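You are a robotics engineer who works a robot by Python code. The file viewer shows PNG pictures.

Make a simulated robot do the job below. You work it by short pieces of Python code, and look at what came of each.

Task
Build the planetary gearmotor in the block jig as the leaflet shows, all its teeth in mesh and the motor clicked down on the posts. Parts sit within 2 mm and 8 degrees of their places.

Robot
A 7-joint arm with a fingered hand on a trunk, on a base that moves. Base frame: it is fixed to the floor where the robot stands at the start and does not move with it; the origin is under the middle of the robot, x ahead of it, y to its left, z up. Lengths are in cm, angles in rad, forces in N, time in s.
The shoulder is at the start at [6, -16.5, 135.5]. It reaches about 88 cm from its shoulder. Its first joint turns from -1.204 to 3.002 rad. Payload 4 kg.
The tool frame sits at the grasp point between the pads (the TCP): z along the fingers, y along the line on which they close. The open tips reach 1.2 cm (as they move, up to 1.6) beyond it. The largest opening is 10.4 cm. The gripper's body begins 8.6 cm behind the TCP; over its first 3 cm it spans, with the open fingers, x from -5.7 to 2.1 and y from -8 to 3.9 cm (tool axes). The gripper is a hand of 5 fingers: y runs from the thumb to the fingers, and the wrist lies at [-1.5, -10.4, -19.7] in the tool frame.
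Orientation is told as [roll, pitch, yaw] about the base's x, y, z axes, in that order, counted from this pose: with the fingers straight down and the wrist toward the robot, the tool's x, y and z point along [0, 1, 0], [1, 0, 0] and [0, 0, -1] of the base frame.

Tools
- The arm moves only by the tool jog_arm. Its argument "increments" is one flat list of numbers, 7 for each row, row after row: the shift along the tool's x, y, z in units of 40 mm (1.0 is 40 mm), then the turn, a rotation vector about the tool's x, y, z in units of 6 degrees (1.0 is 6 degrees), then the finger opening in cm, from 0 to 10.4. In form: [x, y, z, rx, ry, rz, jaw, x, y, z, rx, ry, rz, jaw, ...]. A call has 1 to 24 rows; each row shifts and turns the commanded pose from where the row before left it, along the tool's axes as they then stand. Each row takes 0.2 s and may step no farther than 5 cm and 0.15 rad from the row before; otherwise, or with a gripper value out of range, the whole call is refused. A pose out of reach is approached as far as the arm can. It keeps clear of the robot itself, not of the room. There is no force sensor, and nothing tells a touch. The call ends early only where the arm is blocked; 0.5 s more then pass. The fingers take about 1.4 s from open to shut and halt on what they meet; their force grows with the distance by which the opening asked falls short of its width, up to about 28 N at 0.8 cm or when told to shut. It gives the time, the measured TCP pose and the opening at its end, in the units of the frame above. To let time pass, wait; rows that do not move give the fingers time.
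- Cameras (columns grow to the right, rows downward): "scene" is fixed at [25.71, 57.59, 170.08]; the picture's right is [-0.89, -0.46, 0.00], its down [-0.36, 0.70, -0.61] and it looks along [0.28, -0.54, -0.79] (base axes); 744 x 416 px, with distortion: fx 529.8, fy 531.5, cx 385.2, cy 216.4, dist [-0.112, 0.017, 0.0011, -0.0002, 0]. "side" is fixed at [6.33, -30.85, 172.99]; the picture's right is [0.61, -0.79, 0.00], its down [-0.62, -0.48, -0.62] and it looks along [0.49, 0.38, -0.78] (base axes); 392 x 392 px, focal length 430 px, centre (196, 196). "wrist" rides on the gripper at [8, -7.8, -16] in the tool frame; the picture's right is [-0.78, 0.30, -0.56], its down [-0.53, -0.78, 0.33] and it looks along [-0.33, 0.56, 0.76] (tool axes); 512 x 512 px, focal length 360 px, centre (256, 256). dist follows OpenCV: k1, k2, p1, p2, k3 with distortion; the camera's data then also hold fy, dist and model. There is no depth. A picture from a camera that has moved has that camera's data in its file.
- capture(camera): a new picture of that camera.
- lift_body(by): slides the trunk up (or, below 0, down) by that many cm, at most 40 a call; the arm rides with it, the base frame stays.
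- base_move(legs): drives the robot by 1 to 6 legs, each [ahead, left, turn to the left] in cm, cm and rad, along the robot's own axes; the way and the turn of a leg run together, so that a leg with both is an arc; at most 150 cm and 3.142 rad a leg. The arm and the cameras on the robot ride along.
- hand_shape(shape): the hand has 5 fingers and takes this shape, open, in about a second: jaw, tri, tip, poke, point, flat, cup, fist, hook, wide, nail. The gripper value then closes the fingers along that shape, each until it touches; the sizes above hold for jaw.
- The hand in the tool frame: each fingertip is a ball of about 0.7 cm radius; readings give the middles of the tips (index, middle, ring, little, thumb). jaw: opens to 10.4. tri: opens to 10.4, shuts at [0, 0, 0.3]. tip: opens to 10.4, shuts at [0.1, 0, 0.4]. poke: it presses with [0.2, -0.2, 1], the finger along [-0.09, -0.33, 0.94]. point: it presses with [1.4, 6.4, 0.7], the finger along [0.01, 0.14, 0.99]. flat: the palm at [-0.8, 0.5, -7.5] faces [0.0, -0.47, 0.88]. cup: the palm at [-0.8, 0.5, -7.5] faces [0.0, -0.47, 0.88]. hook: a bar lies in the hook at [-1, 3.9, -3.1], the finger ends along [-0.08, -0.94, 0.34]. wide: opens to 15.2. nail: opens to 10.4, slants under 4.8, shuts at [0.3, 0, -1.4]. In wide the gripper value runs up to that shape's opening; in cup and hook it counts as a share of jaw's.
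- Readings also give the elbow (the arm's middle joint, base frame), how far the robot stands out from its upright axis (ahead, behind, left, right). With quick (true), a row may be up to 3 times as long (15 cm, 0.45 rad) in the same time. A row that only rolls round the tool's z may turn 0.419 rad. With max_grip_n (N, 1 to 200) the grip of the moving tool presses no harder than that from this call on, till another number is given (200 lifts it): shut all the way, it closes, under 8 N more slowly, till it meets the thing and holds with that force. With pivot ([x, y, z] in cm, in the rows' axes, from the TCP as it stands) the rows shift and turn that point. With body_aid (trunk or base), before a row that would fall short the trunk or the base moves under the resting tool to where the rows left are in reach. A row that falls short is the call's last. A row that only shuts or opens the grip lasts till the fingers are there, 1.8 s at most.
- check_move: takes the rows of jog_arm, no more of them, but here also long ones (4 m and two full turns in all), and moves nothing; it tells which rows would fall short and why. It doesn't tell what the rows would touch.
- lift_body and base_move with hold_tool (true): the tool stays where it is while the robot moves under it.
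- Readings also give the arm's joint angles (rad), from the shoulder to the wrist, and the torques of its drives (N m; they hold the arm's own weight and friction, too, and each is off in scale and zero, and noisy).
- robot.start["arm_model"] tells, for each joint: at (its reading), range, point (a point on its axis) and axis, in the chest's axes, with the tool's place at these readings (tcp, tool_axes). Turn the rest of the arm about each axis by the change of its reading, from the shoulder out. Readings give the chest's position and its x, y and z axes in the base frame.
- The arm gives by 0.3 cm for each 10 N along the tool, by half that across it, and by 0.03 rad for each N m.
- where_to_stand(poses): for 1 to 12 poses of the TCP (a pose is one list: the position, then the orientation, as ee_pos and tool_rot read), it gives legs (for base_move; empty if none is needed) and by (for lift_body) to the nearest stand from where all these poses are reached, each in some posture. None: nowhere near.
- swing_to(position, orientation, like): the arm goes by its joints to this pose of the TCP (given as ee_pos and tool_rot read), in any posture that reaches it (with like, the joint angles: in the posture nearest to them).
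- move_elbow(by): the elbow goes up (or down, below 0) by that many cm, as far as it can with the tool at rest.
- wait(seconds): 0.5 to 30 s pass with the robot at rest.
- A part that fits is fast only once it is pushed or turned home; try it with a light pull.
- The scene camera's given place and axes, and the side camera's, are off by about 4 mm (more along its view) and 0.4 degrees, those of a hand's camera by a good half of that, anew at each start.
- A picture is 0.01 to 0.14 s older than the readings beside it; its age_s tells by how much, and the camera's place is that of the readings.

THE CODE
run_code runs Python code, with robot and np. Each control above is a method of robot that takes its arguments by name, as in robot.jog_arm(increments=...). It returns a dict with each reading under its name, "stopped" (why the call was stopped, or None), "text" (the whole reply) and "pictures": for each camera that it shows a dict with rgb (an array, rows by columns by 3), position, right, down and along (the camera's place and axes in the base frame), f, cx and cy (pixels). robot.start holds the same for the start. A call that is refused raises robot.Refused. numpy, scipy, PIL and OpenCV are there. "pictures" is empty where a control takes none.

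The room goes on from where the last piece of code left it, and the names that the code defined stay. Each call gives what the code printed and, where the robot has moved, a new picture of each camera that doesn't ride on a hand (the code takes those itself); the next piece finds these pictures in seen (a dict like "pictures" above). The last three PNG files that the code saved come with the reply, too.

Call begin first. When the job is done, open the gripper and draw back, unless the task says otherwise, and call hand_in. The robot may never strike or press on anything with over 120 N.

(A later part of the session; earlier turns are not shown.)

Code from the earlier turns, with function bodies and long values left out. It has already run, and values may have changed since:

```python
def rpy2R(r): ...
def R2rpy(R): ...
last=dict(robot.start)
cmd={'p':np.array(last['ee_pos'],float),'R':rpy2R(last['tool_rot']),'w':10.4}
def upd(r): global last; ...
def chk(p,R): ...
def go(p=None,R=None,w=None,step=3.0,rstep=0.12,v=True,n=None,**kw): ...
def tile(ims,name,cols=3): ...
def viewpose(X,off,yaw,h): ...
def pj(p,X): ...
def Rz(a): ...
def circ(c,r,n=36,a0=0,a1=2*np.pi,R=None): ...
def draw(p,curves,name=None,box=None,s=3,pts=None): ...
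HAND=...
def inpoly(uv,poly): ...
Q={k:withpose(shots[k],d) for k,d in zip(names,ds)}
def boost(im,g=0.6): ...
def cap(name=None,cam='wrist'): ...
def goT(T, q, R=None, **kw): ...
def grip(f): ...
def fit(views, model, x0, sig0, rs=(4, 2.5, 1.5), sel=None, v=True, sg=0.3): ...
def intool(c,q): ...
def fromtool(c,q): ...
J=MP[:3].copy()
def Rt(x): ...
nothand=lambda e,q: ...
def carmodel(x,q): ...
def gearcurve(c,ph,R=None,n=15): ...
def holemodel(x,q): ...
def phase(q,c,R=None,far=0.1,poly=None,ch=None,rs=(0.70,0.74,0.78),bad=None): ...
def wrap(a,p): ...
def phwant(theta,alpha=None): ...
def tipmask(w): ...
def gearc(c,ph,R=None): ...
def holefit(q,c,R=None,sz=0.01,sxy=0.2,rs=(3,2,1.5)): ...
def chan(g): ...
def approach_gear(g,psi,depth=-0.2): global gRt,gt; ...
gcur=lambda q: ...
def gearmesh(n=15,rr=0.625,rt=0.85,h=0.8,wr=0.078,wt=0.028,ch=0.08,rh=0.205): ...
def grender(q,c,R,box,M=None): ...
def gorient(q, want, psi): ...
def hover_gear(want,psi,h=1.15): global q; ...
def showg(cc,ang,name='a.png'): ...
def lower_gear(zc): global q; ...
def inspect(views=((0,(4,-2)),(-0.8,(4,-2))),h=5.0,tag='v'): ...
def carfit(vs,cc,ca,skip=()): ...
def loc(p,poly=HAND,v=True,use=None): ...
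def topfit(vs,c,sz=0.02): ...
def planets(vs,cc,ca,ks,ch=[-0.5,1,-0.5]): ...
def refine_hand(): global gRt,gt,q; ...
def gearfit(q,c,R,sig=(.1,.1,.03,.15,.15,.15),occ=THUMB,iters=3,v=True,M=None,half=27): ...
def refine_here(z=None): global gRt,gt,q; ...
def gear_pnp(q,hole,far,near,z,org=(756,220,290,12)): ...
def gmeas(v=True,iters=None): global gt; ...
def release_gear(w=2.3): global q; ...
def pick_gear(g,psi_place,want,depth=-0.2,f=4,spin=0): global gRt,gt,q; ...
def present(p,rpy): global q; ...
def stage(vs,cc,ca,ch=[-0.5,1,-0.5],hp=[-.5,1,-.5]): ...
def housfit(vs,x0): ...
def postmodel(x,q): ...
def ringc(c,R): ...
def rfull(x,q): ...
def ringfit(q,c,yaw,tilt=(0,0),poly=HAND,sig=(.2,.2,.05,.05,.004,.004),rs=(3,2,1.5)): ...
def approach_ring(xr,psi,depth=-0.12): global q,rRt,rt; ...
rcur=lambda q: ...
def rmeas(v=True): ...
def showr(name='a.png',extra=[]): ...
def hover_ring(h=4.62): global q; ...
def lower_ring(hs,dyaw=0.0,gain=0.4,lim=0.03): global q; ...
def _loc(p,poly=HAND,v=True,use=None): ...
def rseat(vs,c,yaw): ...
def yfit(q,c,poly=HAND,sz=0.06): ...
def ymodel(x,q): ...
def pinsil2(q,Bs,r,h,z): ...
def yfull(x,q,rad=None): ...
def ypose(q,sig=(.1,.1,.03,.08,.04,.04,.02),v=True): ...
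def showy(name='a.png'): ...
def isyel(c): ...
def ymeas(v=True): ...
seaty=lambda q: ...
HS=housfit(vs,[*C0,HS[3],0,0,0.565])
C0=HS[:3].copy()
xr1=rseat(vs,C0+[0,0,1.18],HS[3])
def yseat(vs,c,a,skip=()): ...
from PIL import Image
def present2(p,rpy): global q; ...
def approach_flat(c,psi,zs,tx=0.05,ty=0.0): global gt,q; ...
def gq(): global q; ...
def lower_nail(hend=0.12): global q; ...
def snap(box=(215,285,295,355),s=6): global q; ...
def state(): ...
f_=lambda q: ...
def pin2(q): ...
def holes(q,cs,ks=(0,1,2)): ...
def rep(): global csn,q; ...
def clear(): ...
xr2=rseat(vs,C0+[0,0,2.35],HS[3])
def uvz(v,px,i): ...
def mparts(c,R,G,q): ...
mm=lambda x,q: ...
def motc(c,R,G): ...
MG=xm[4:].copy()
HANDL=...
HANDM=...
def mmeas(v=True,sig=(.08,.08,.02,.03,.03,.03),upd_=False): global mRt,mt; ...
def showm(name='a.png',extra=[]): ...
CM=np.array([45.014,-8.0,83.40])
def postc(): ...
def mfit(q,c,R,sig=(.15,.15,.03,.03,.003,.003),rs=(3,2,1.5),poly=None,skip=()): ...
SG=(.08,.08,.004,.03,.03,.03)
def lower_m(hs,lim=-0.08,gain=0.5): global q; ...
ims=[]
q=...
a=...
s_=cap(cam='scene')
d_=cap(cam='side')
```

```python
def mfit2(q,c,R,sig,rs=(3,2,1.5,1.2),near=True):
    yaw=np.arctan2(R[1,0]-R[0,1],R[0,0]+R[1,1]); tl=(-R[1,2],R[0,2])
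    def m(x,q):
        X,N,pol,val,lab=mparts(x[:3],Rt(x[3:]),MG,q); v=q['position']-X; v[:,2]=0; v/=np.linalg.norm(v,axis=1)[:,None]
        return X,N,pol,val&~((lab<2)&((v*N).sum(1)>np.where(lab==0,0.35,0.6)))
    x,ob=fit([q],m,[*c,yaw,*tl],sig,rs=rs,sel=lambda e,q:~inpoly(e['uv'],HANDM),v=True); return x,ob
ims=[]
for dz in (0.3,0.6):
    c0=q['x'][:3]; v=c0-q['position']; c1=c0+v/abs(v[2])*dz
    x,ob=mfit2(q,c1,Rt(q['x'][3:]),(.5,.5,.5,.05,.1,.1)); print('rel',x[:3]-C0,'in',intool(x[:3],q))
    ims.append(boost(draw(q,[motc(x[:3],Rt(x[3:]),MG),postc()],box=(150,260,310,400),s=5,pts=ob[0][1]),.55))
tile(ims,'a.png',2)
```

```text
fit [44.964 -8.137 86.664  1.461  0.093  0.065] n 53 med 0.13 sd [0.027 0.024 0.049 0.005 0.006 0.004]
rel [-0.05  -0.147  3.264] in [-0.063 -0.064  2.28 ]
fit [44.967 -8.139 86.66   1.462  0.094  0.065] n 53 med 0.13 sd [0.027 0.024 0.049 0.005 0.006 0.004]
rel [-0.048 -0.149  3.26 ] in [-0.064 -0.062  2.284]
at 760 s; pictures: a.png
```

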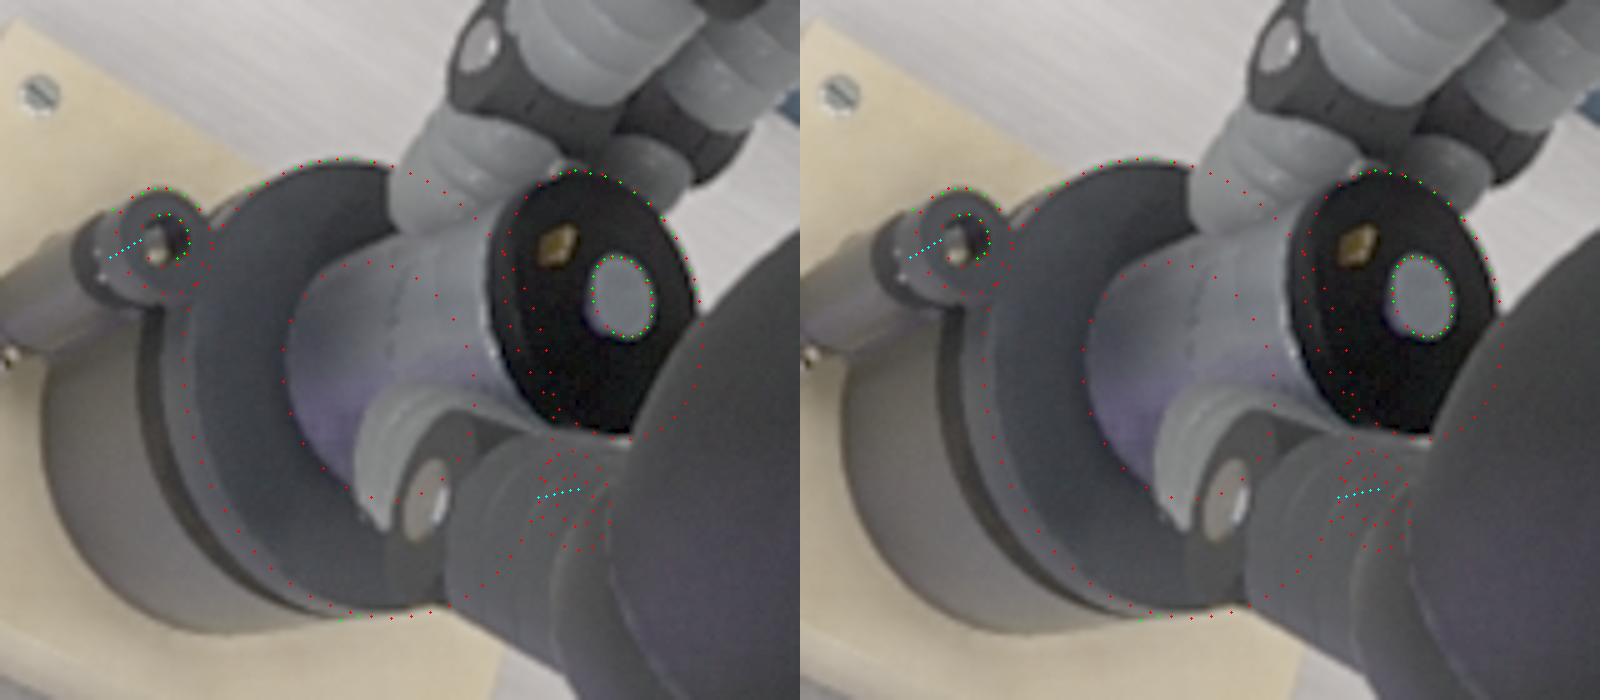

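```python
print(q['T'])
go(w=2.9,v=False); upd(robot.wait(seconds=1.0)); q=loc(cap(),poly=HANDL,v=False); print(last['width'],last['fingertips'],q['T'],q['T']-q['cp'])
res_=[]
for h in (3.2,2.8):
    x,ob=mfit2(q,CM+[0,0,h],Rz(HS[3]),(.3,.3,.5,.05,.1,.1),rs=(5,3,2,1.5,1.2)); print('rel',x[:3]-C0,'in',intool(x[:3],q)); res_.append((x,ob))
tile([boost(draw(q,[motc(x[:3],Rt(x[3:]),MG),postc()],box=(150,260,310,400),s=5,pts=ob[0][1]),.55) for x,ob in res_],'a.png',2)
```

```text
[44.995 -8.064 88.944]
2.77 [[0.95, 2.14, 0.37], [-0.87, 2.21, 0.41], [-2.49, -0.71, -5.6], [-3.58, -0.8, -6.28], [0.02, -2.33, 0.33]] [45.006 -8.072 88.94 ] [-0.475 -0.095 -0.183]
fit [45.032 -8.125 86.224  1.465 -0.006  0.003] n 63 med 0.13 sd [0.018 0.02  0.039 0.004 0.006 0.004]
rel [ 0.017 -0.134  2.824] in [-0.034 -0.02   2.716]
fit [45.032 -8.125 86.223  1.466 -0.005  0.003] n 63 med 0.12 sd [0.018 0.02  0.039 0.004 0.006 0.004]
rel [ 0.018 -0.134  2.823] in [-0.035 -0.019  2.717]
at 762 s; pictures: scene, side, a.png
```

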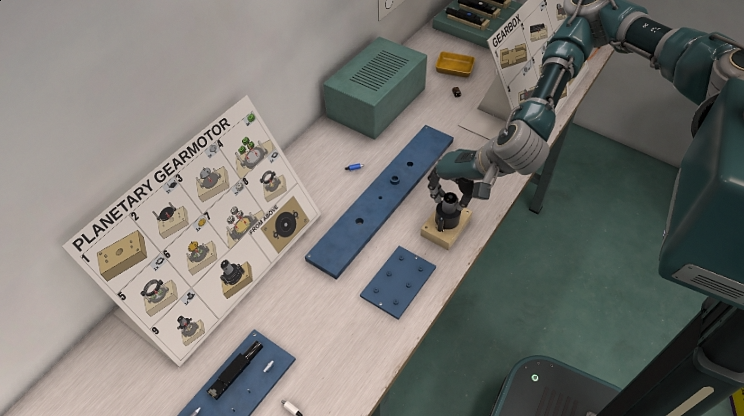

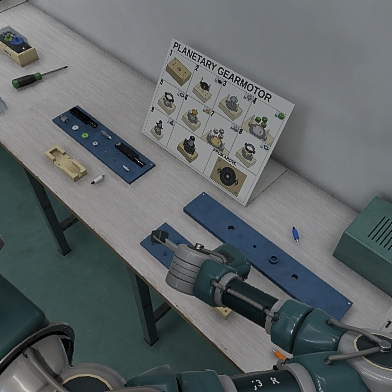

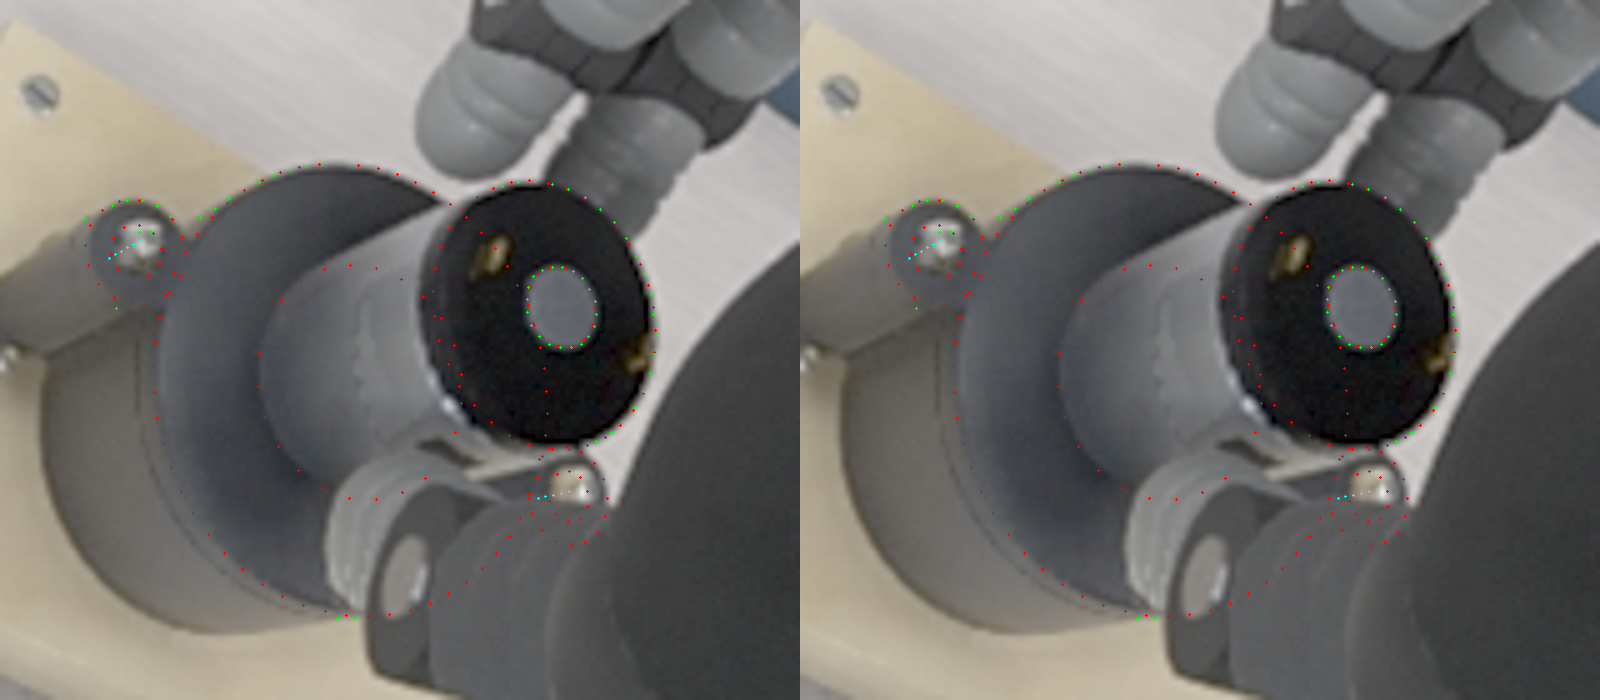

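```python
go(w=4.0,v=False); go(cmd['p']+[0,0,2.2],step=0.7,v=False); go([cmd['p'][0],cmd['p'][1],93],step=1.5,v=False)
def mviews():
    out=[]
    for yaw,off,h in ((0.6,(3.5,-1),6.2),(-0.1,(3.5,-1),6.2),(-0.8,(3.5,-1),6.2)):
        p,R=viewpose([45.014,-8.0,86.2],off,yaw,h); go(p,R,v=False); out.append(loc(cap(),v=False))
    return out
def mseat(vs,h=2.8):
    def m(x,q):
        X,N,pol,val,lab=mparts(x[:3],Rt(x[3:]),MG,q); v=q['position']-X; v[:,2]=0; v/=np.linalg.norm(v,axis=1)[:,None]
        return X,N,pol,val&(lab!=2)&~((lab<2)&((v*N).sum(1)>-0.1))
    x,ob=fit(vs,m,[*(CM+[0,0,h]),HS[3],0,0],[.15,.15,.3,.04,.04,.04],rs=(3,2,1.5),sel=nothand); print('h',x[2]-C0[2]); return x,ob
v1=mviews(); xm1,ob=mseat(v1)
tile([boost(draw(v,[],box=(*(pj(v,xm1[:3])[0]-80),*(pj(v,xm1[:3])[0]+80)),s=3.4,pts=o[1]),.55) for v,o in zip(v1,ob)],'a.png',3)
print(Q['low0']['tp'],R2rpy(Q['low0']['tR']),Q['low0']['position'],Q['low0']['along'])
```

```text
fit [45.059 -8.139 86.206  1.471  0.     0.002] n 214 med 0.13 sd [0.004 0.005 0.009 0.002 0.001 0.001]
h 2.805983356546733
[ 54.98 -17.12  87.83] [-0.302 -0.602  0.304] [38.644 -9.395 94.14 ] [ 0.939 -0.278 -0.203]
at 771 s; pictures: scene, side, a.png
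```

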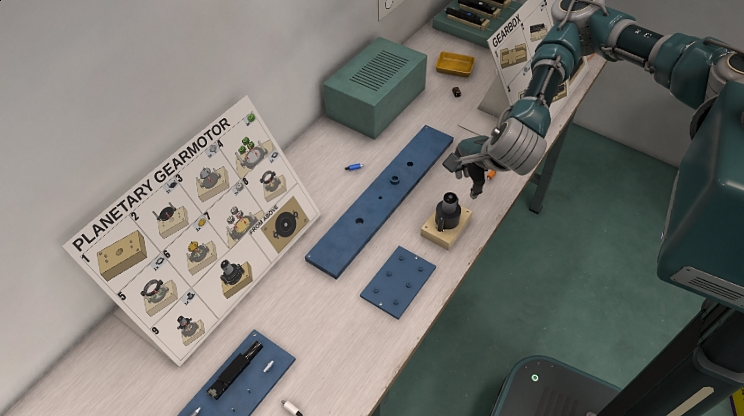

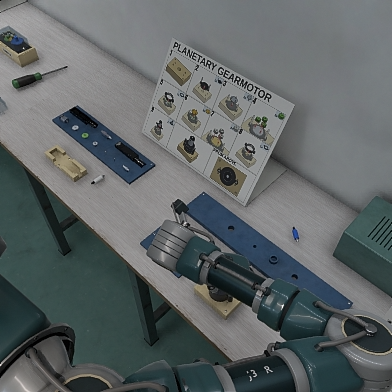

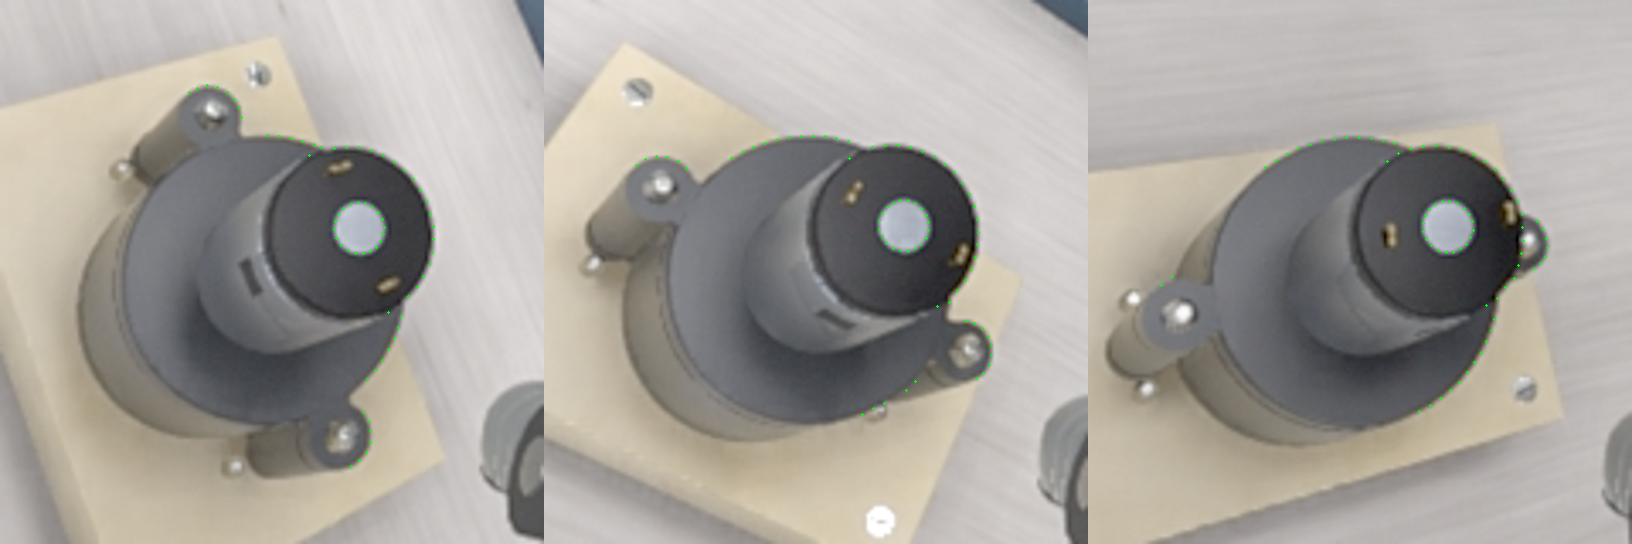

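```python
go([44.6,-8.2,95],[0,0,-0.1],v=False)
r=robot.hand_shape(shape='poke'); upd(r); print(r['text'][:330]); cmd['w']=last['width']
go(v=False,max_grip_n=200); upd(robot.wait(seconds=0.5)); print(last['width'],last['fingertips'])
q=loc(cap(),v=True)
ft=np.array(last['fingertips'][0])
Image.fromarray(boost(draw(q,[motc(xm1[:3],Rt(xm1[3:]),MG),fromtool(ft,q)[None]],box=(100,200,400,450),s=4),.6)).save('a.png')
```

```text
time_s: 774.0
ee_pos: [44.17, -8.28, 94.72]
tool_rot: [-0.004, -0.003, -0.104]
width: 0.0
shape: poke
fingertips: [[0.14, 0.27, 0.39], [-0.92, -0.29, -4.36], [-2.53, -0.77, -4.89], [-3.73, -0.89, -5.56], [1.3, -0.06, -3.78]]
joint angles: [1.44, 0.796, -1.843, 2.304, 0.6, -1.464, 1.761]
joint torques: [13.03, -0.43, 6.29, 1.13, 
0.0 [[0.28, 0.01, 0.21], [-0.98, -0.28, -4.69], [-2.49, -0.67, -5.46], [-3.9, -0.93, -6.21], [0.67, -0.33, -4.1]]
loc n 182 T [44.135 -8.226 94.792] rpy [-0.003 -0.002 -0.104] T-cmd [-0.465 -0.026 -0.208] sd [0.021 0.028 0.026]
at 775 s; pictures: scene, side, a.png
```

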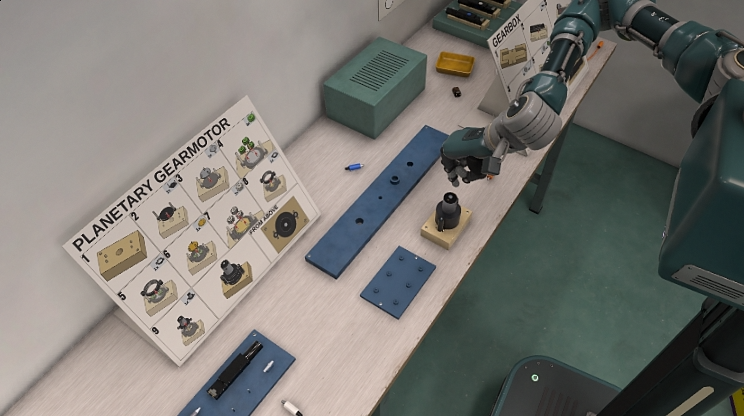

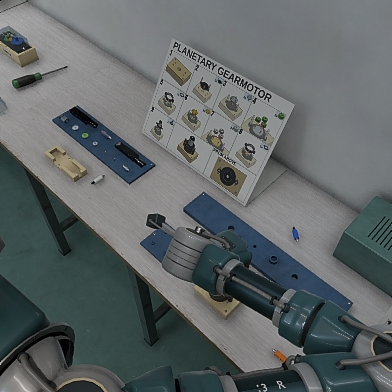

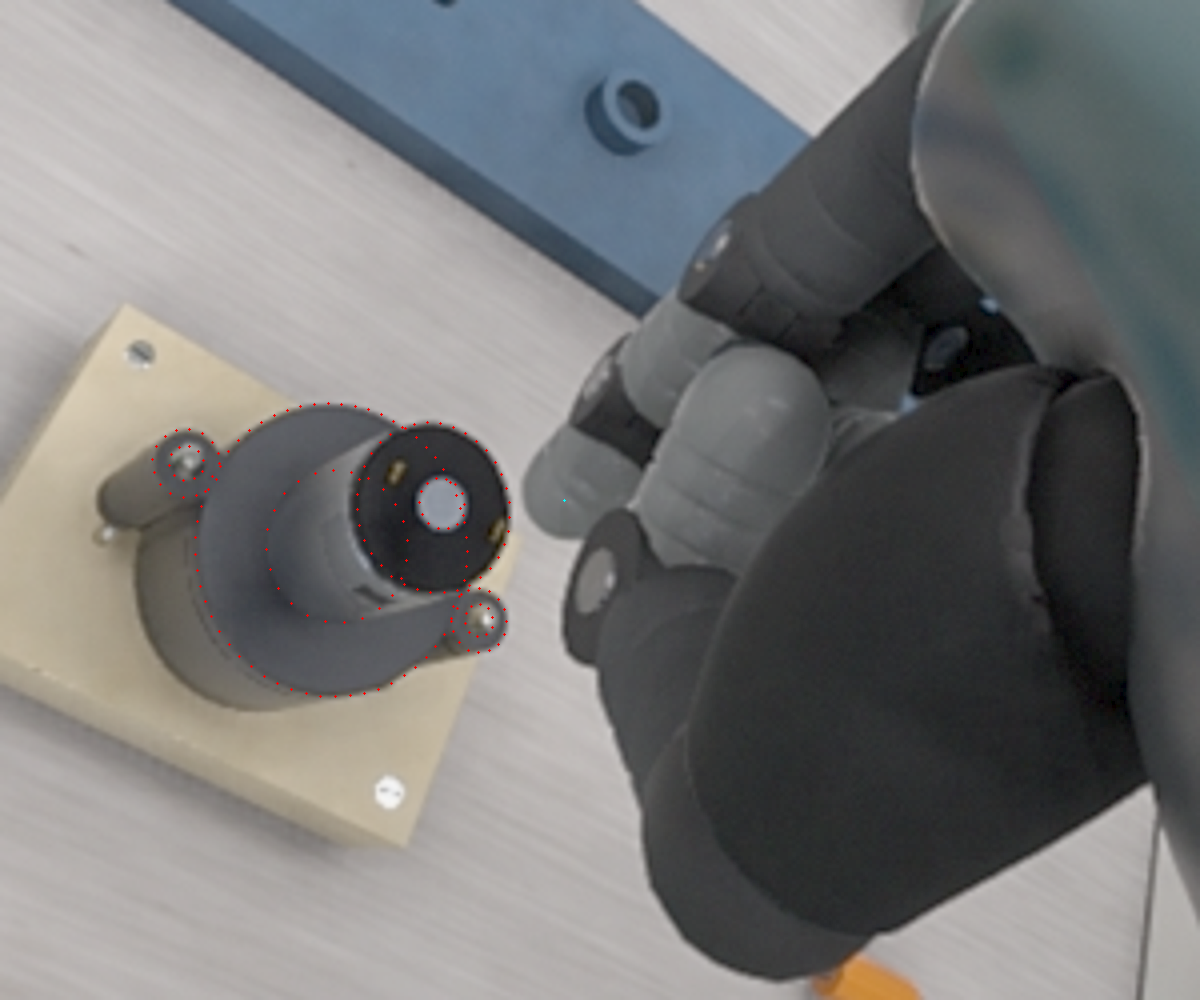

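```python
ft=np.array([0.25,0.0,0.28]); B_=np.array([45.05,-8.125,xm1[2]+MG[4]])
HANDP=np.array([(226,300),(240,270),(285,200),(335,180),(390,178),(512,255),(512,512),(410,512),(380,410),(295,450),(236,425),(236,350),(226,335)])
HANDL2=np.array([(120,330),(150,300),(200,280),(234,262),(285,200),(335,180),(390,178),(512,255),(512,512),(410,512),(380,410),(295,450),(205,425),(150,400)])
def pstate():
    global q
    q=loc(cap(),poly=HAND,v=False)
    def m(x,q):
        X,N,pol,val,lab=mparts(x[:3],Rt(x[3:]),MG,q); v=q['position']-X; v[:,2]=0; v/=np.linalg.norm(v,axis=1)[:,None]
        return X,N,pol,val&(lab<2)&((v*N).sum(1)<0.45)
    x,ob=fit([q],m,xm1,[.004,.004,.3,.004,.002,.002],rs=(3,2,1.5),sel=lambda e,q:~inpoly(e['uv'],HANDP),v=False)
    F=fromtool(ft,q); print('tip-boss',F-B_,'T-cmd',q['T']-q['cp'],'flange z %.3f'%x[2],len(ob[0][0]),'finger',last['fingertips'][0],'rpy',R2rpy(q['R']))
    ims.append(boost(draw(q,[motc(xm1[:3],Rt(xm1[3:]),MG)],box=(130,280,290,420),s=3.3),.6)); return F
ims=[]
goT(B_+[0,0,1.6]-q['R']@ft,q,step=0.8,v=False); F=pstate()
for k in range(3):
    e=B_+[0,0,0.9]-F
    if np.linalg.norm(e[:2])<0.04 and abs(e[2])<0.1: break
    go(cmd['p']+0.8*e,v=False); F=pstate()
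z0=(q['T']-q['cp'])[2]
for k in range(9):
    e=B_-F; e[:2]*=0.4 if e[2]<-0.7 else 0; e[2]=-0.15; go(cmd['p']+e,v=False); F=pstate()
    if (q['T']-q['cp'])[2]-z0>0.55 or np.linalg.norm((B_-F)[:2])>0.3: break
tile(ims[-6:],'a.png',3)
```

```text
tip-boss [-0.078  0.001  1.574] T-cmd [-0.543 -0.024 -0.234] flange z 86.169 35 finger [0.28, 0.01, 0.21] rpy [-0.004 -0.002 -0.105]
tip-boss [0.015 0.043 1.01 ] T-cmd [-0.512  0.019 -0.258] flange z 86.158 35 finger [0.28, 0.01, 0.21] rpy [-0.003 -0.001 -0.105]
tip-boss [-0.017 -0.015  0.955] T-cmd [-0.532 -0.005 -0.225] flange z 86.148 35 finger [0.28, 0.01, 0.21] rpy [-0.003 -0.003 -0.104]
tip-boss [ 0.021 -0.026  0.797] T-cmd [-0.502 -0.022 -0.233] flange z 86.143 35 finger [0.28, 0.01, 0.21] rpy [-0.003 -0.003 -0.104]
tip-boss [-0.06   0.005  0.684] T-cmd [-0.573 -0.002 -0.196] flange z 86.165 34 finger [0.28, 0.01, 0.21] rpy [-0.003 -0.003 -0.104]
tip-boss [0.012 0.011 0.509] T-cmd [-0.502  0.005 -0.221] flange z 86.152 34 finger [0.28, 0.01, 0.21] rpy [-0.003 -0.003 -0.104]
tip-boss [ 0.046 -0.001  0.484] T-cmd [-0.468 -0.008 -0.096] flange z 86.159 34 finger [0.24, 0.02, 0.35] rpy [-0.003 -0.004 -0.104]
tip-boss [ 0.059 -0.008  0.492] T-cmd [-0.455 -0.015  0.062] flange z 86.171 34 finger [0.24, 0.02, 0.35] rpy [-0.002 -0.005 -0.104]
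tip-boss [ 0.107 -0.016  0.478] T-cmd [-0.408 -0.023  0.197] flange z 86.167 34 finger [0.24, 0.02, 0.35] rpy [-0.001 -0.007 -0.105]
tip-boss [ 0.116 -0.016  0.449] T-cmd [-0.401 -0.024  0.318] flange z 86.166 34 finger [0.3, -0.11, 0.27] rpy [ 0.    -0.011 -0.105]
tip-boss [ 0.149 -0.001  0.447] T-cmd [-0.367 -0.008  0.465] flange z 86.164 34 finger [0.19, -0.13, 0.24] rpy [ 0.001 -0.01  -0.104]
at 783 s; pictures: scene, side, a.png
```

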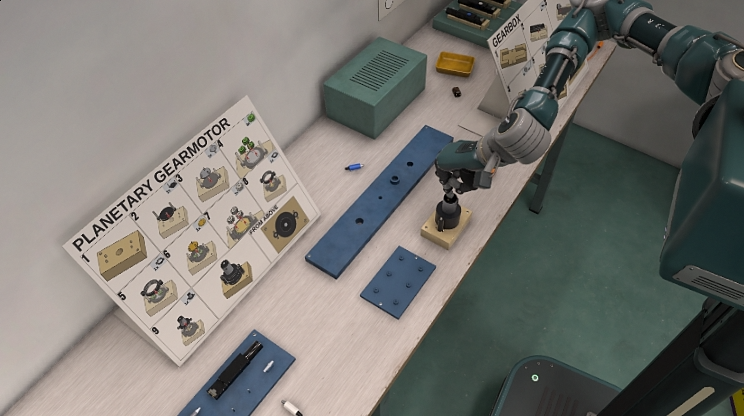

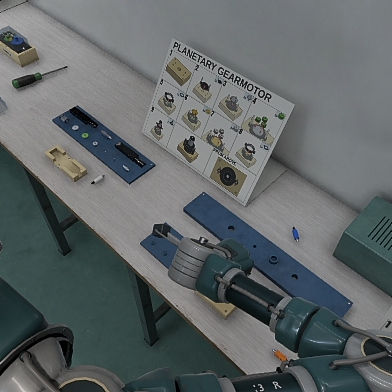

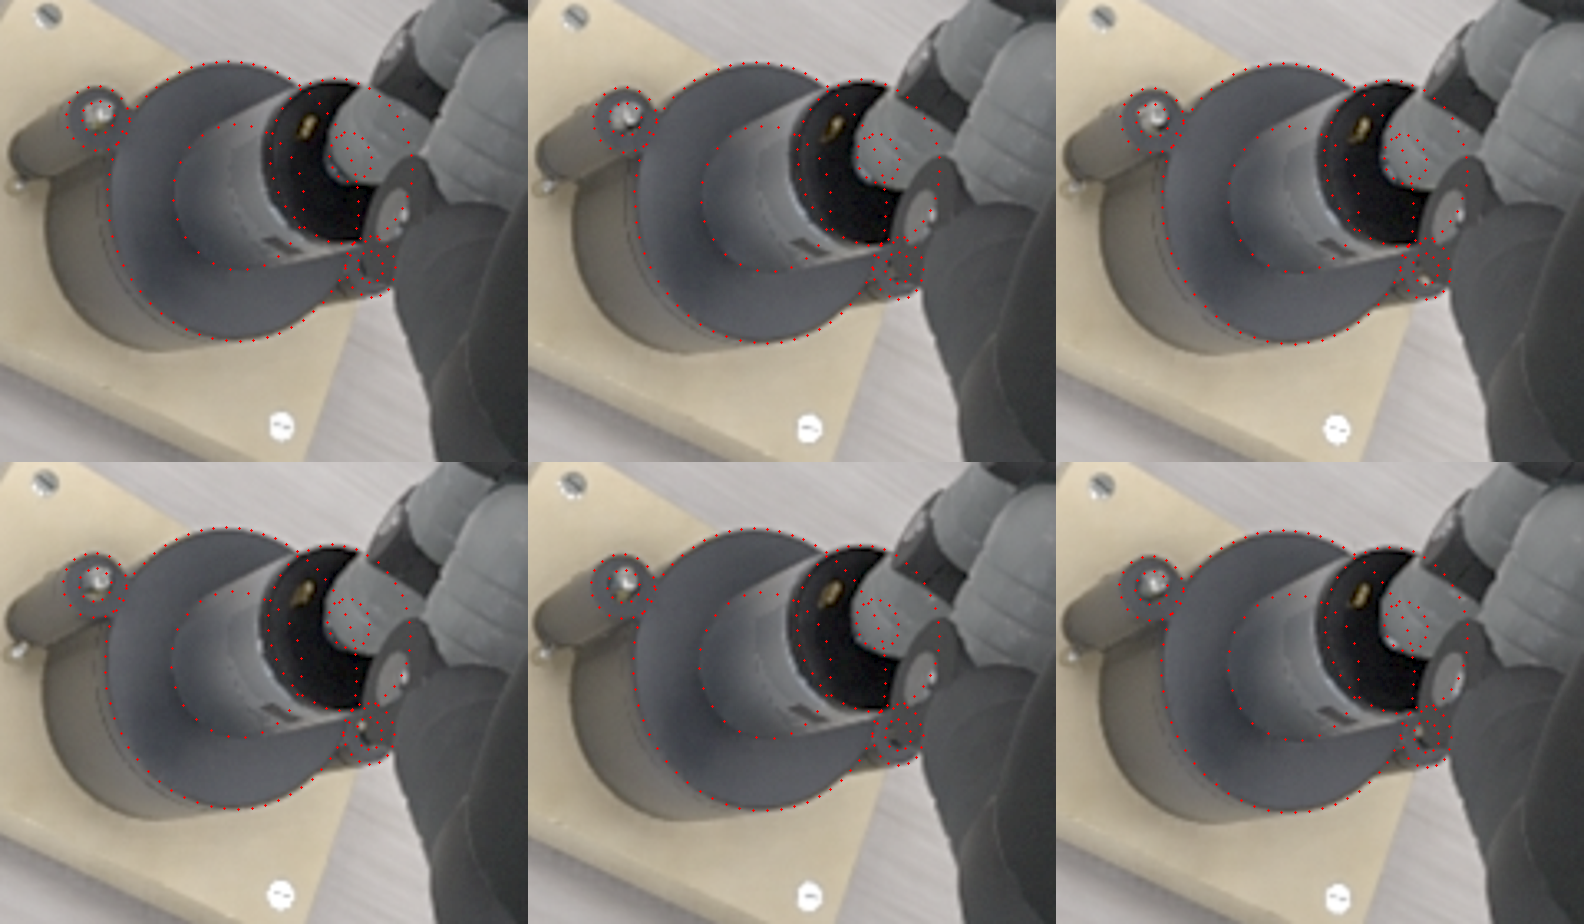

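```python
upd(robot.wait(seconds=1.0)); F=pstate()
go(cmd['p']+[0,0,1.2],step=0.25,v=False); go(cmd['p']+[0,0,3],step=1.5,v=False)
v2=mviews(); xm2,ob=mseat(v2)
for p,rp in (([42,-16,89],[-0.3,-0.6,0.3]),([46,-15,88],[-0.5,-0.4,0.0]),([48,-15,87],[-0.55,-0.3,-0.3])):
    R=rpy2R(rp); cam=np.array(p)+R@[8,-7.8,-16]; d=xm2[:3]-cam; print(cam,'wrist',np.array(p)+R@[-1.5,-10.4,-19.7],'elev',np.degrees(np.arcsin(-d[2]/np.linalg.norm(d))),np.linalg.norm(d),'in tool',R.T@(xm2[:3]-p),'off-axis',np.degrees(np.arccos(d@R@[-0.33,0.56,0.76]/np.linalg.norm(d))),chk(p,R)[:200])
```

```text
tip-boss [0.08  0.023 0.491] T-cmd [-0.436  0.015  0.509] flange z 86.164 34 finger [0.14, -0.01, 0.3] rpy [ 0.001 -0.01  -0.104]
fit [45.079 -8.1   86.264  1.456  0.     0.002] n 215 med 0.13 sd [0.005 0.005 0.009 0.002 0.001 0.001]
h 2.8642591904152823
[25.224 -8.24  95.26 ] wrist [ 22.112 -17.558  99.026] elev 24.373835779886385 21.79821801901861 in tool [7.889 2.81  3.042] off-axis 20.2582737767815 every row is in reach
fingertips at the last pose, as now bent (base frame): [[41.6, -15.8, 88.4], [38.5, -16.4, 92.6], [37.9, -17.9, 93.4], [37.5, -19.1, 94.1], [38.7, -15.0, 91.7]]
[34.841 -0.309 94.363] wrist [ 29.409  -6.872 100.536] elev 32.190399344048664 15.201849775412606 in tool [ 6.65  -1.524 -2.22 ] off-axis 18.30398434445083 every row is in reach
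fingertips at the last pose, as now bent (base frame): [[45.6, -14.9, 87.4], [43.4, -13.6, 91.9], [42.5, -14.6, 93.1], [41.8, -15.4, 94.1], [43.9, -12.5, 90.7]]
[42.698  2.533 93.731] wrist [ 36.21   -1.913 100.72 ] elev 34.42240692120048 13.209352759813399 in tool [ 4.505 -4.832 -3.612] off-axis 22.196408826883804 every row is in reach
fingertips at the last pose, as now bent (base frame): [[47.6, -15.0, 86.4], [46.5, -12.9, 91.0], [45.4, -13.6, 92.3], [44.6, -14.1, 93.5], [47.1, -12.1, 89.7]]
at 791 s; pictures: scene, side
```

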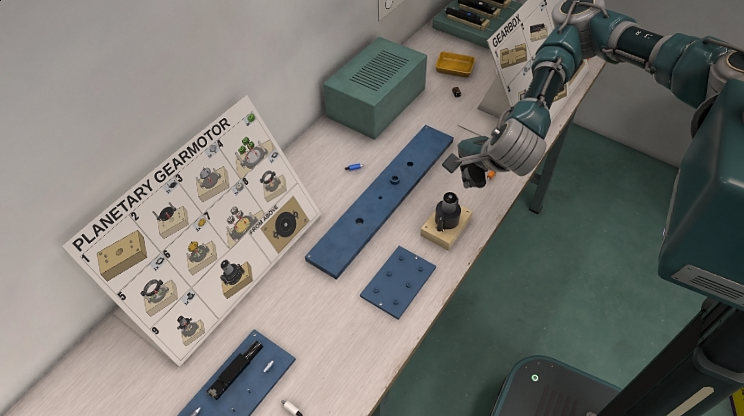

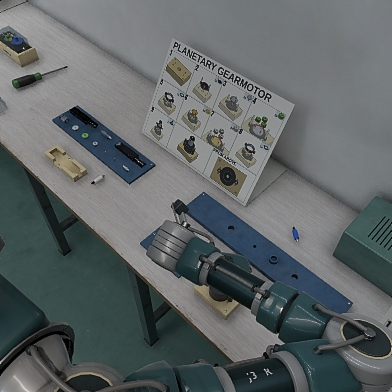

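```python
go([42,-16,94],v=False); go([42,-16,93],[-0.3,-0.6,0.3],rstep=0.1,v=False); go([42.5,-15.5,86],step=1.5,v=False); clear()
ql=loc(cap(),v=True)
def stackc(c,R):
    return [np.vstack([circ(c,2.6,60,R=R)[0]]),circ(np.r_[xr2[:2],85.759],2.6,60)[0],circ(np.r_[xr1[:2],84.573],2.6,60)[0]]
b=(*(pj(ql,xm2[:3])[0]-[80,90]),*(pj(ql,xm2[:3])[0]+[80,90]))
tile([boost(draw(ql,[],box=b,s=5),.5),boost(draw(ql,stackc(xm2[:3],Rt(xm2[3:])),box=b,s=5),.5)],'a.png',2)
```

```text
wrist [ 22.01  -16.897  95.875] elbow [ 21.89 -43.82 113.1 ] min dist 21.2 [ 38.785 -15.712  87.467] [ 39.246 -36.846  86.069]
loc n 143 T [ 42.105 -15.563  85.891] rpy [-0.307 -0.601  0.3  ] T-cmd [-0.395 -0.063 -0.109] sd [0.016 0.021 0.012]
at 797 s; pictures: scene, side, a.png
```

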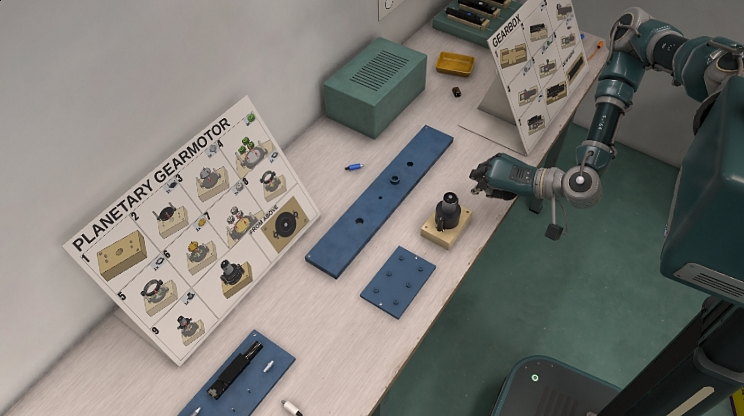

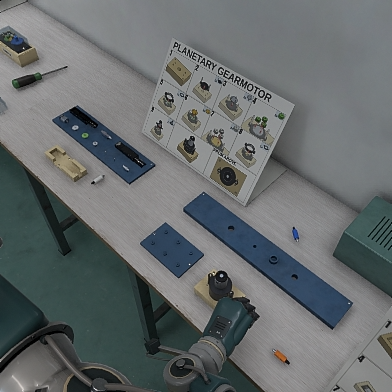

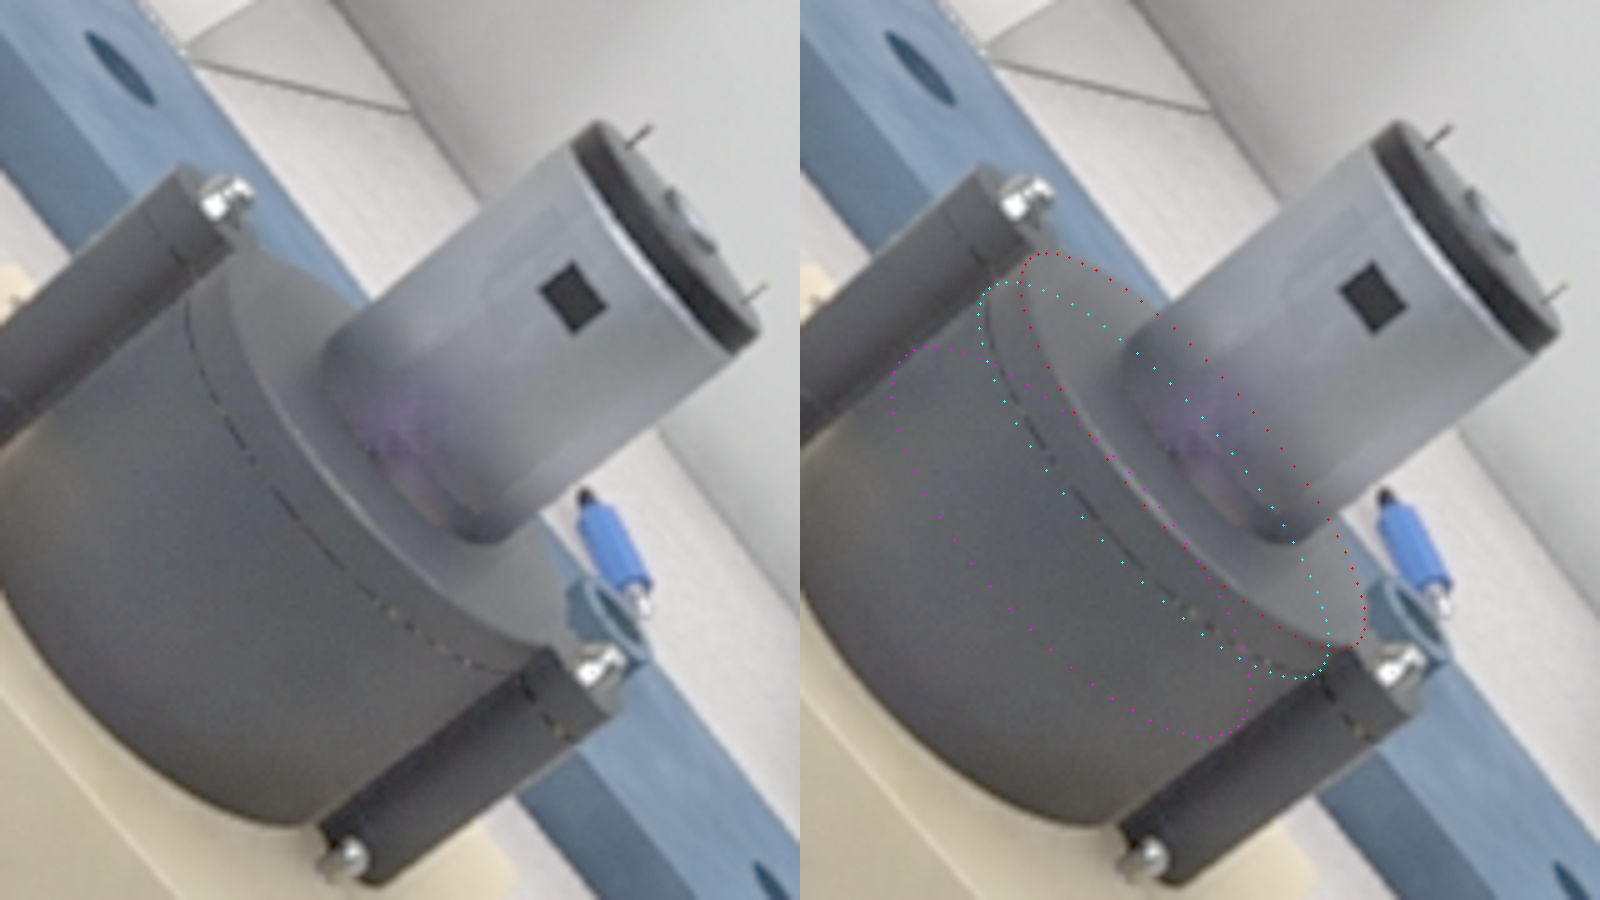

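```python
go([42,-16,94],step=2,v=False); go([44,-13,95],[0,0,-0.11],rstep=0.1,v=False)
r=robot.hand_shape(shape='tri'); upd(r); cmd['w']=10.4; go(w=4.2,v=False)
c=np.array([45.07,-8.11,86.23]); R=rpy2R([0,0,-0.11]); tgt=np.array([0.03,0.07,1.75])
go(c+[0.4,0,8.5],R,v=False); go(c+[0.4,0,6],step=1.2,v=False); q=loc(cap(),v=False); goT(c-R@tgt+[0,0,0.1],q,R,step=0.7,v=False)
for it in range(6):
    q=loc(cap(),poly=HANDL,v=False); x,ob=mfit(q,c,Rz(1.46)); e=intool(x[:3],q)-tgt; print('err',e,'seen',x[:4],len(ob[0][0]),q['T']-q['cp'])
    if abs(e[2])<0.12 and abs(e[0])<0.05 and abs(e[1])<0.06: break
    go(cmd['p']+0.7*q['R']@e,v=False)
def pv(q): return boost(draw(q,[motc(c,Rz(1.46),MG),circ(np.r_[c[:2],82.79],2.6,60)[0]],box=(125,270,305,420),s=4.4),.55)
go(w=3.0,v=False,max_grip_n=5); grip(5); q=loc(cap(),poly=HANDL,v=False); ims=[pv(q)]; print(q['T'],q['T']-q['cp']); qs=[q]
for k in range(3):
    go(cmd['p']+[0,0,0.15],v=False); q=loc(cap(),poly=HANDL,v=False); ims.append(pv(q)); print(q['T'],q['T']-q['cp'],last['width']); qs.append(q)
go(cmd['p']-[0,0,0.45],step=0.15,v=False); q=loc(cap(),poly=HANDL,v=False); print(q['T'],q['T']-q['cp'],last['width'])
go(w=4.0,v=False)
tile(ims,'a.png',2)
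```

```text
err [-0.031  0.062  0.129] seen [45.079 -8.119 86.235  1.453] 51 [-0.609 -0.056 -0.079]
err [-0.058 -0.065  0.015] seen [45.078 -8.124 86.247  1.453] 51 [-0.521 -0.022 -0.09 ]
err [-0.013 -0.049 -0.01 ] seen [45.08  -8.121 86.235  1.454] 48 [-0.491 -0.026 -0.116]
grip 5 w 2.0 [[0.76, 1.73, 0.31], [-0.91, 1.78, 0.41], [-2.43, -0.71, -5.95], [-3.57, -0.68, -6.59], [0.02, -1.95, 0.33]] None
[45.002 -8.136 87.958] [-0.541 -0.025 -0.133]
[45.076 -8.154 88.055] [-0.467 -0.043 -0.186] 2.05
[45.045 -8.137 88.135] [-0.498 -0.026 -0.256] 2.04
[44.956 -8.078 88.384] [-0.587  0.034 -0.157] 2.04
[44.956 -8.069 87.91 ] [-0.588  0.042 -0.181] 2.19
at 815 s; pictures: scene, side, a.png
```

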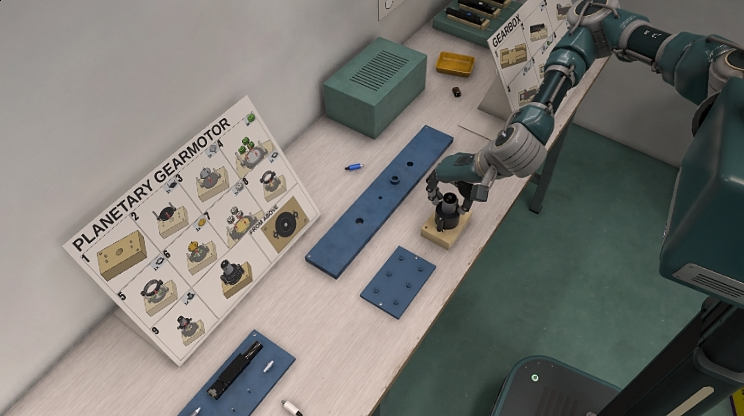

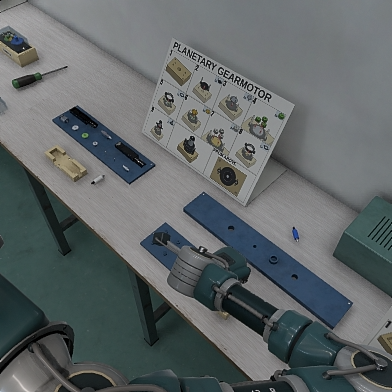

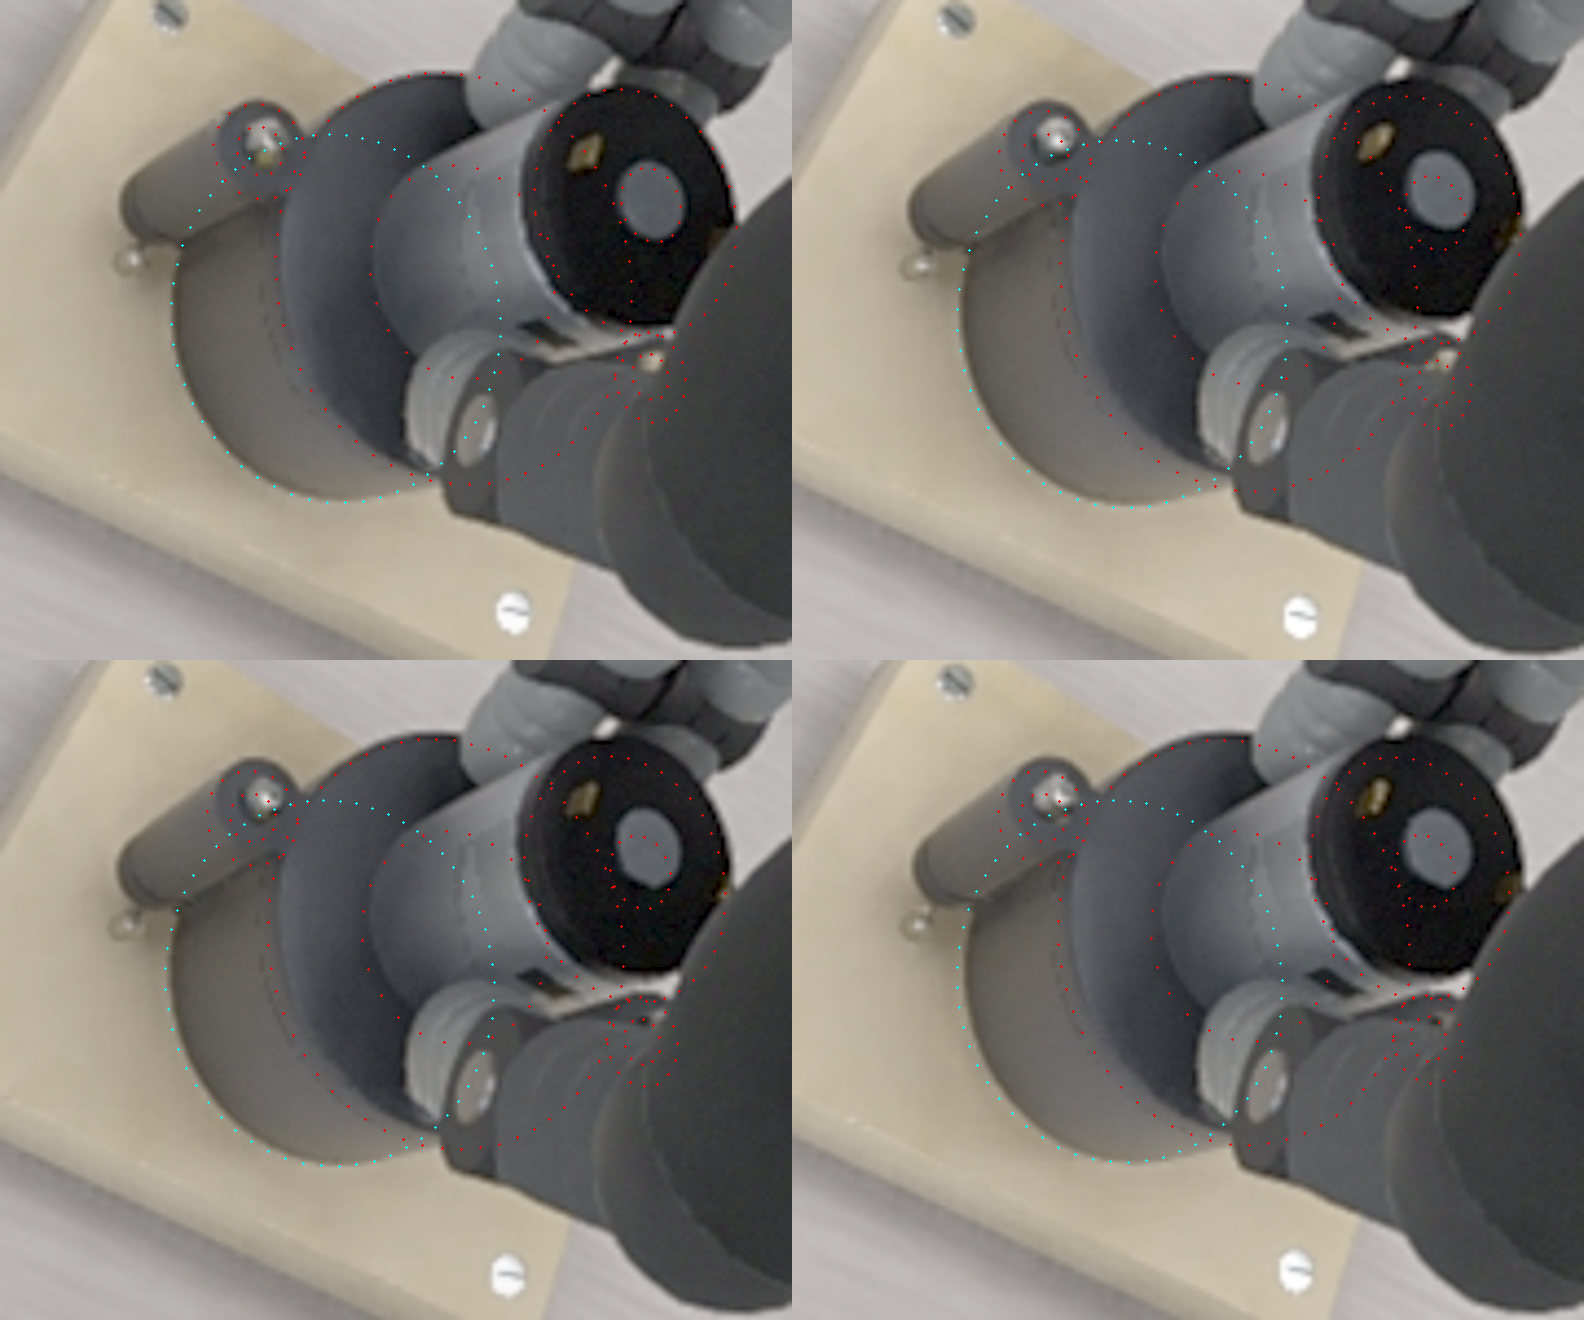

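```python
tile([boost(draw(q_,[],box=(140,285,225,390),s=9),.5) for q_ in (qs[0],qs[-1])],'b.png',2)
go(cmd['p']+[0,0,2.5],step=0.7,v=False); go([cmd['p'][0],cmd['p'][1],93],step=1.5,v=False)
v3=mviews(); xm3,ob=mseat(v3); print('rel housing seat',xm3[:3]-C0,'rel jig',xm3[:3]-J)
tile([boost(draw(v,[circ(np.r_[xm3[:2],82.79],2.6,60)[0]],box=(*(pj(v,xm3[:3])[0]-[90,75]),*(pj(v,xm3[:3])[0]+[70,85])),s=3.4,pts=o[1]),.55) for v,o in zip(v3,ob)],'a.png',3)
```

```text
fit [45.093 -8.012 86.246  1.456  0.001  0.002] n 213 med 0.13 sd [0.004 0.005 0.009 0.002 0.001 0.001]
h 2.8460969782682213
rel housing seat [ 0.079 -0.021  2.846] rel jig [0.078 0.03  3.457]
at 822 s; pictures: scene, side, b.png, a.png
```

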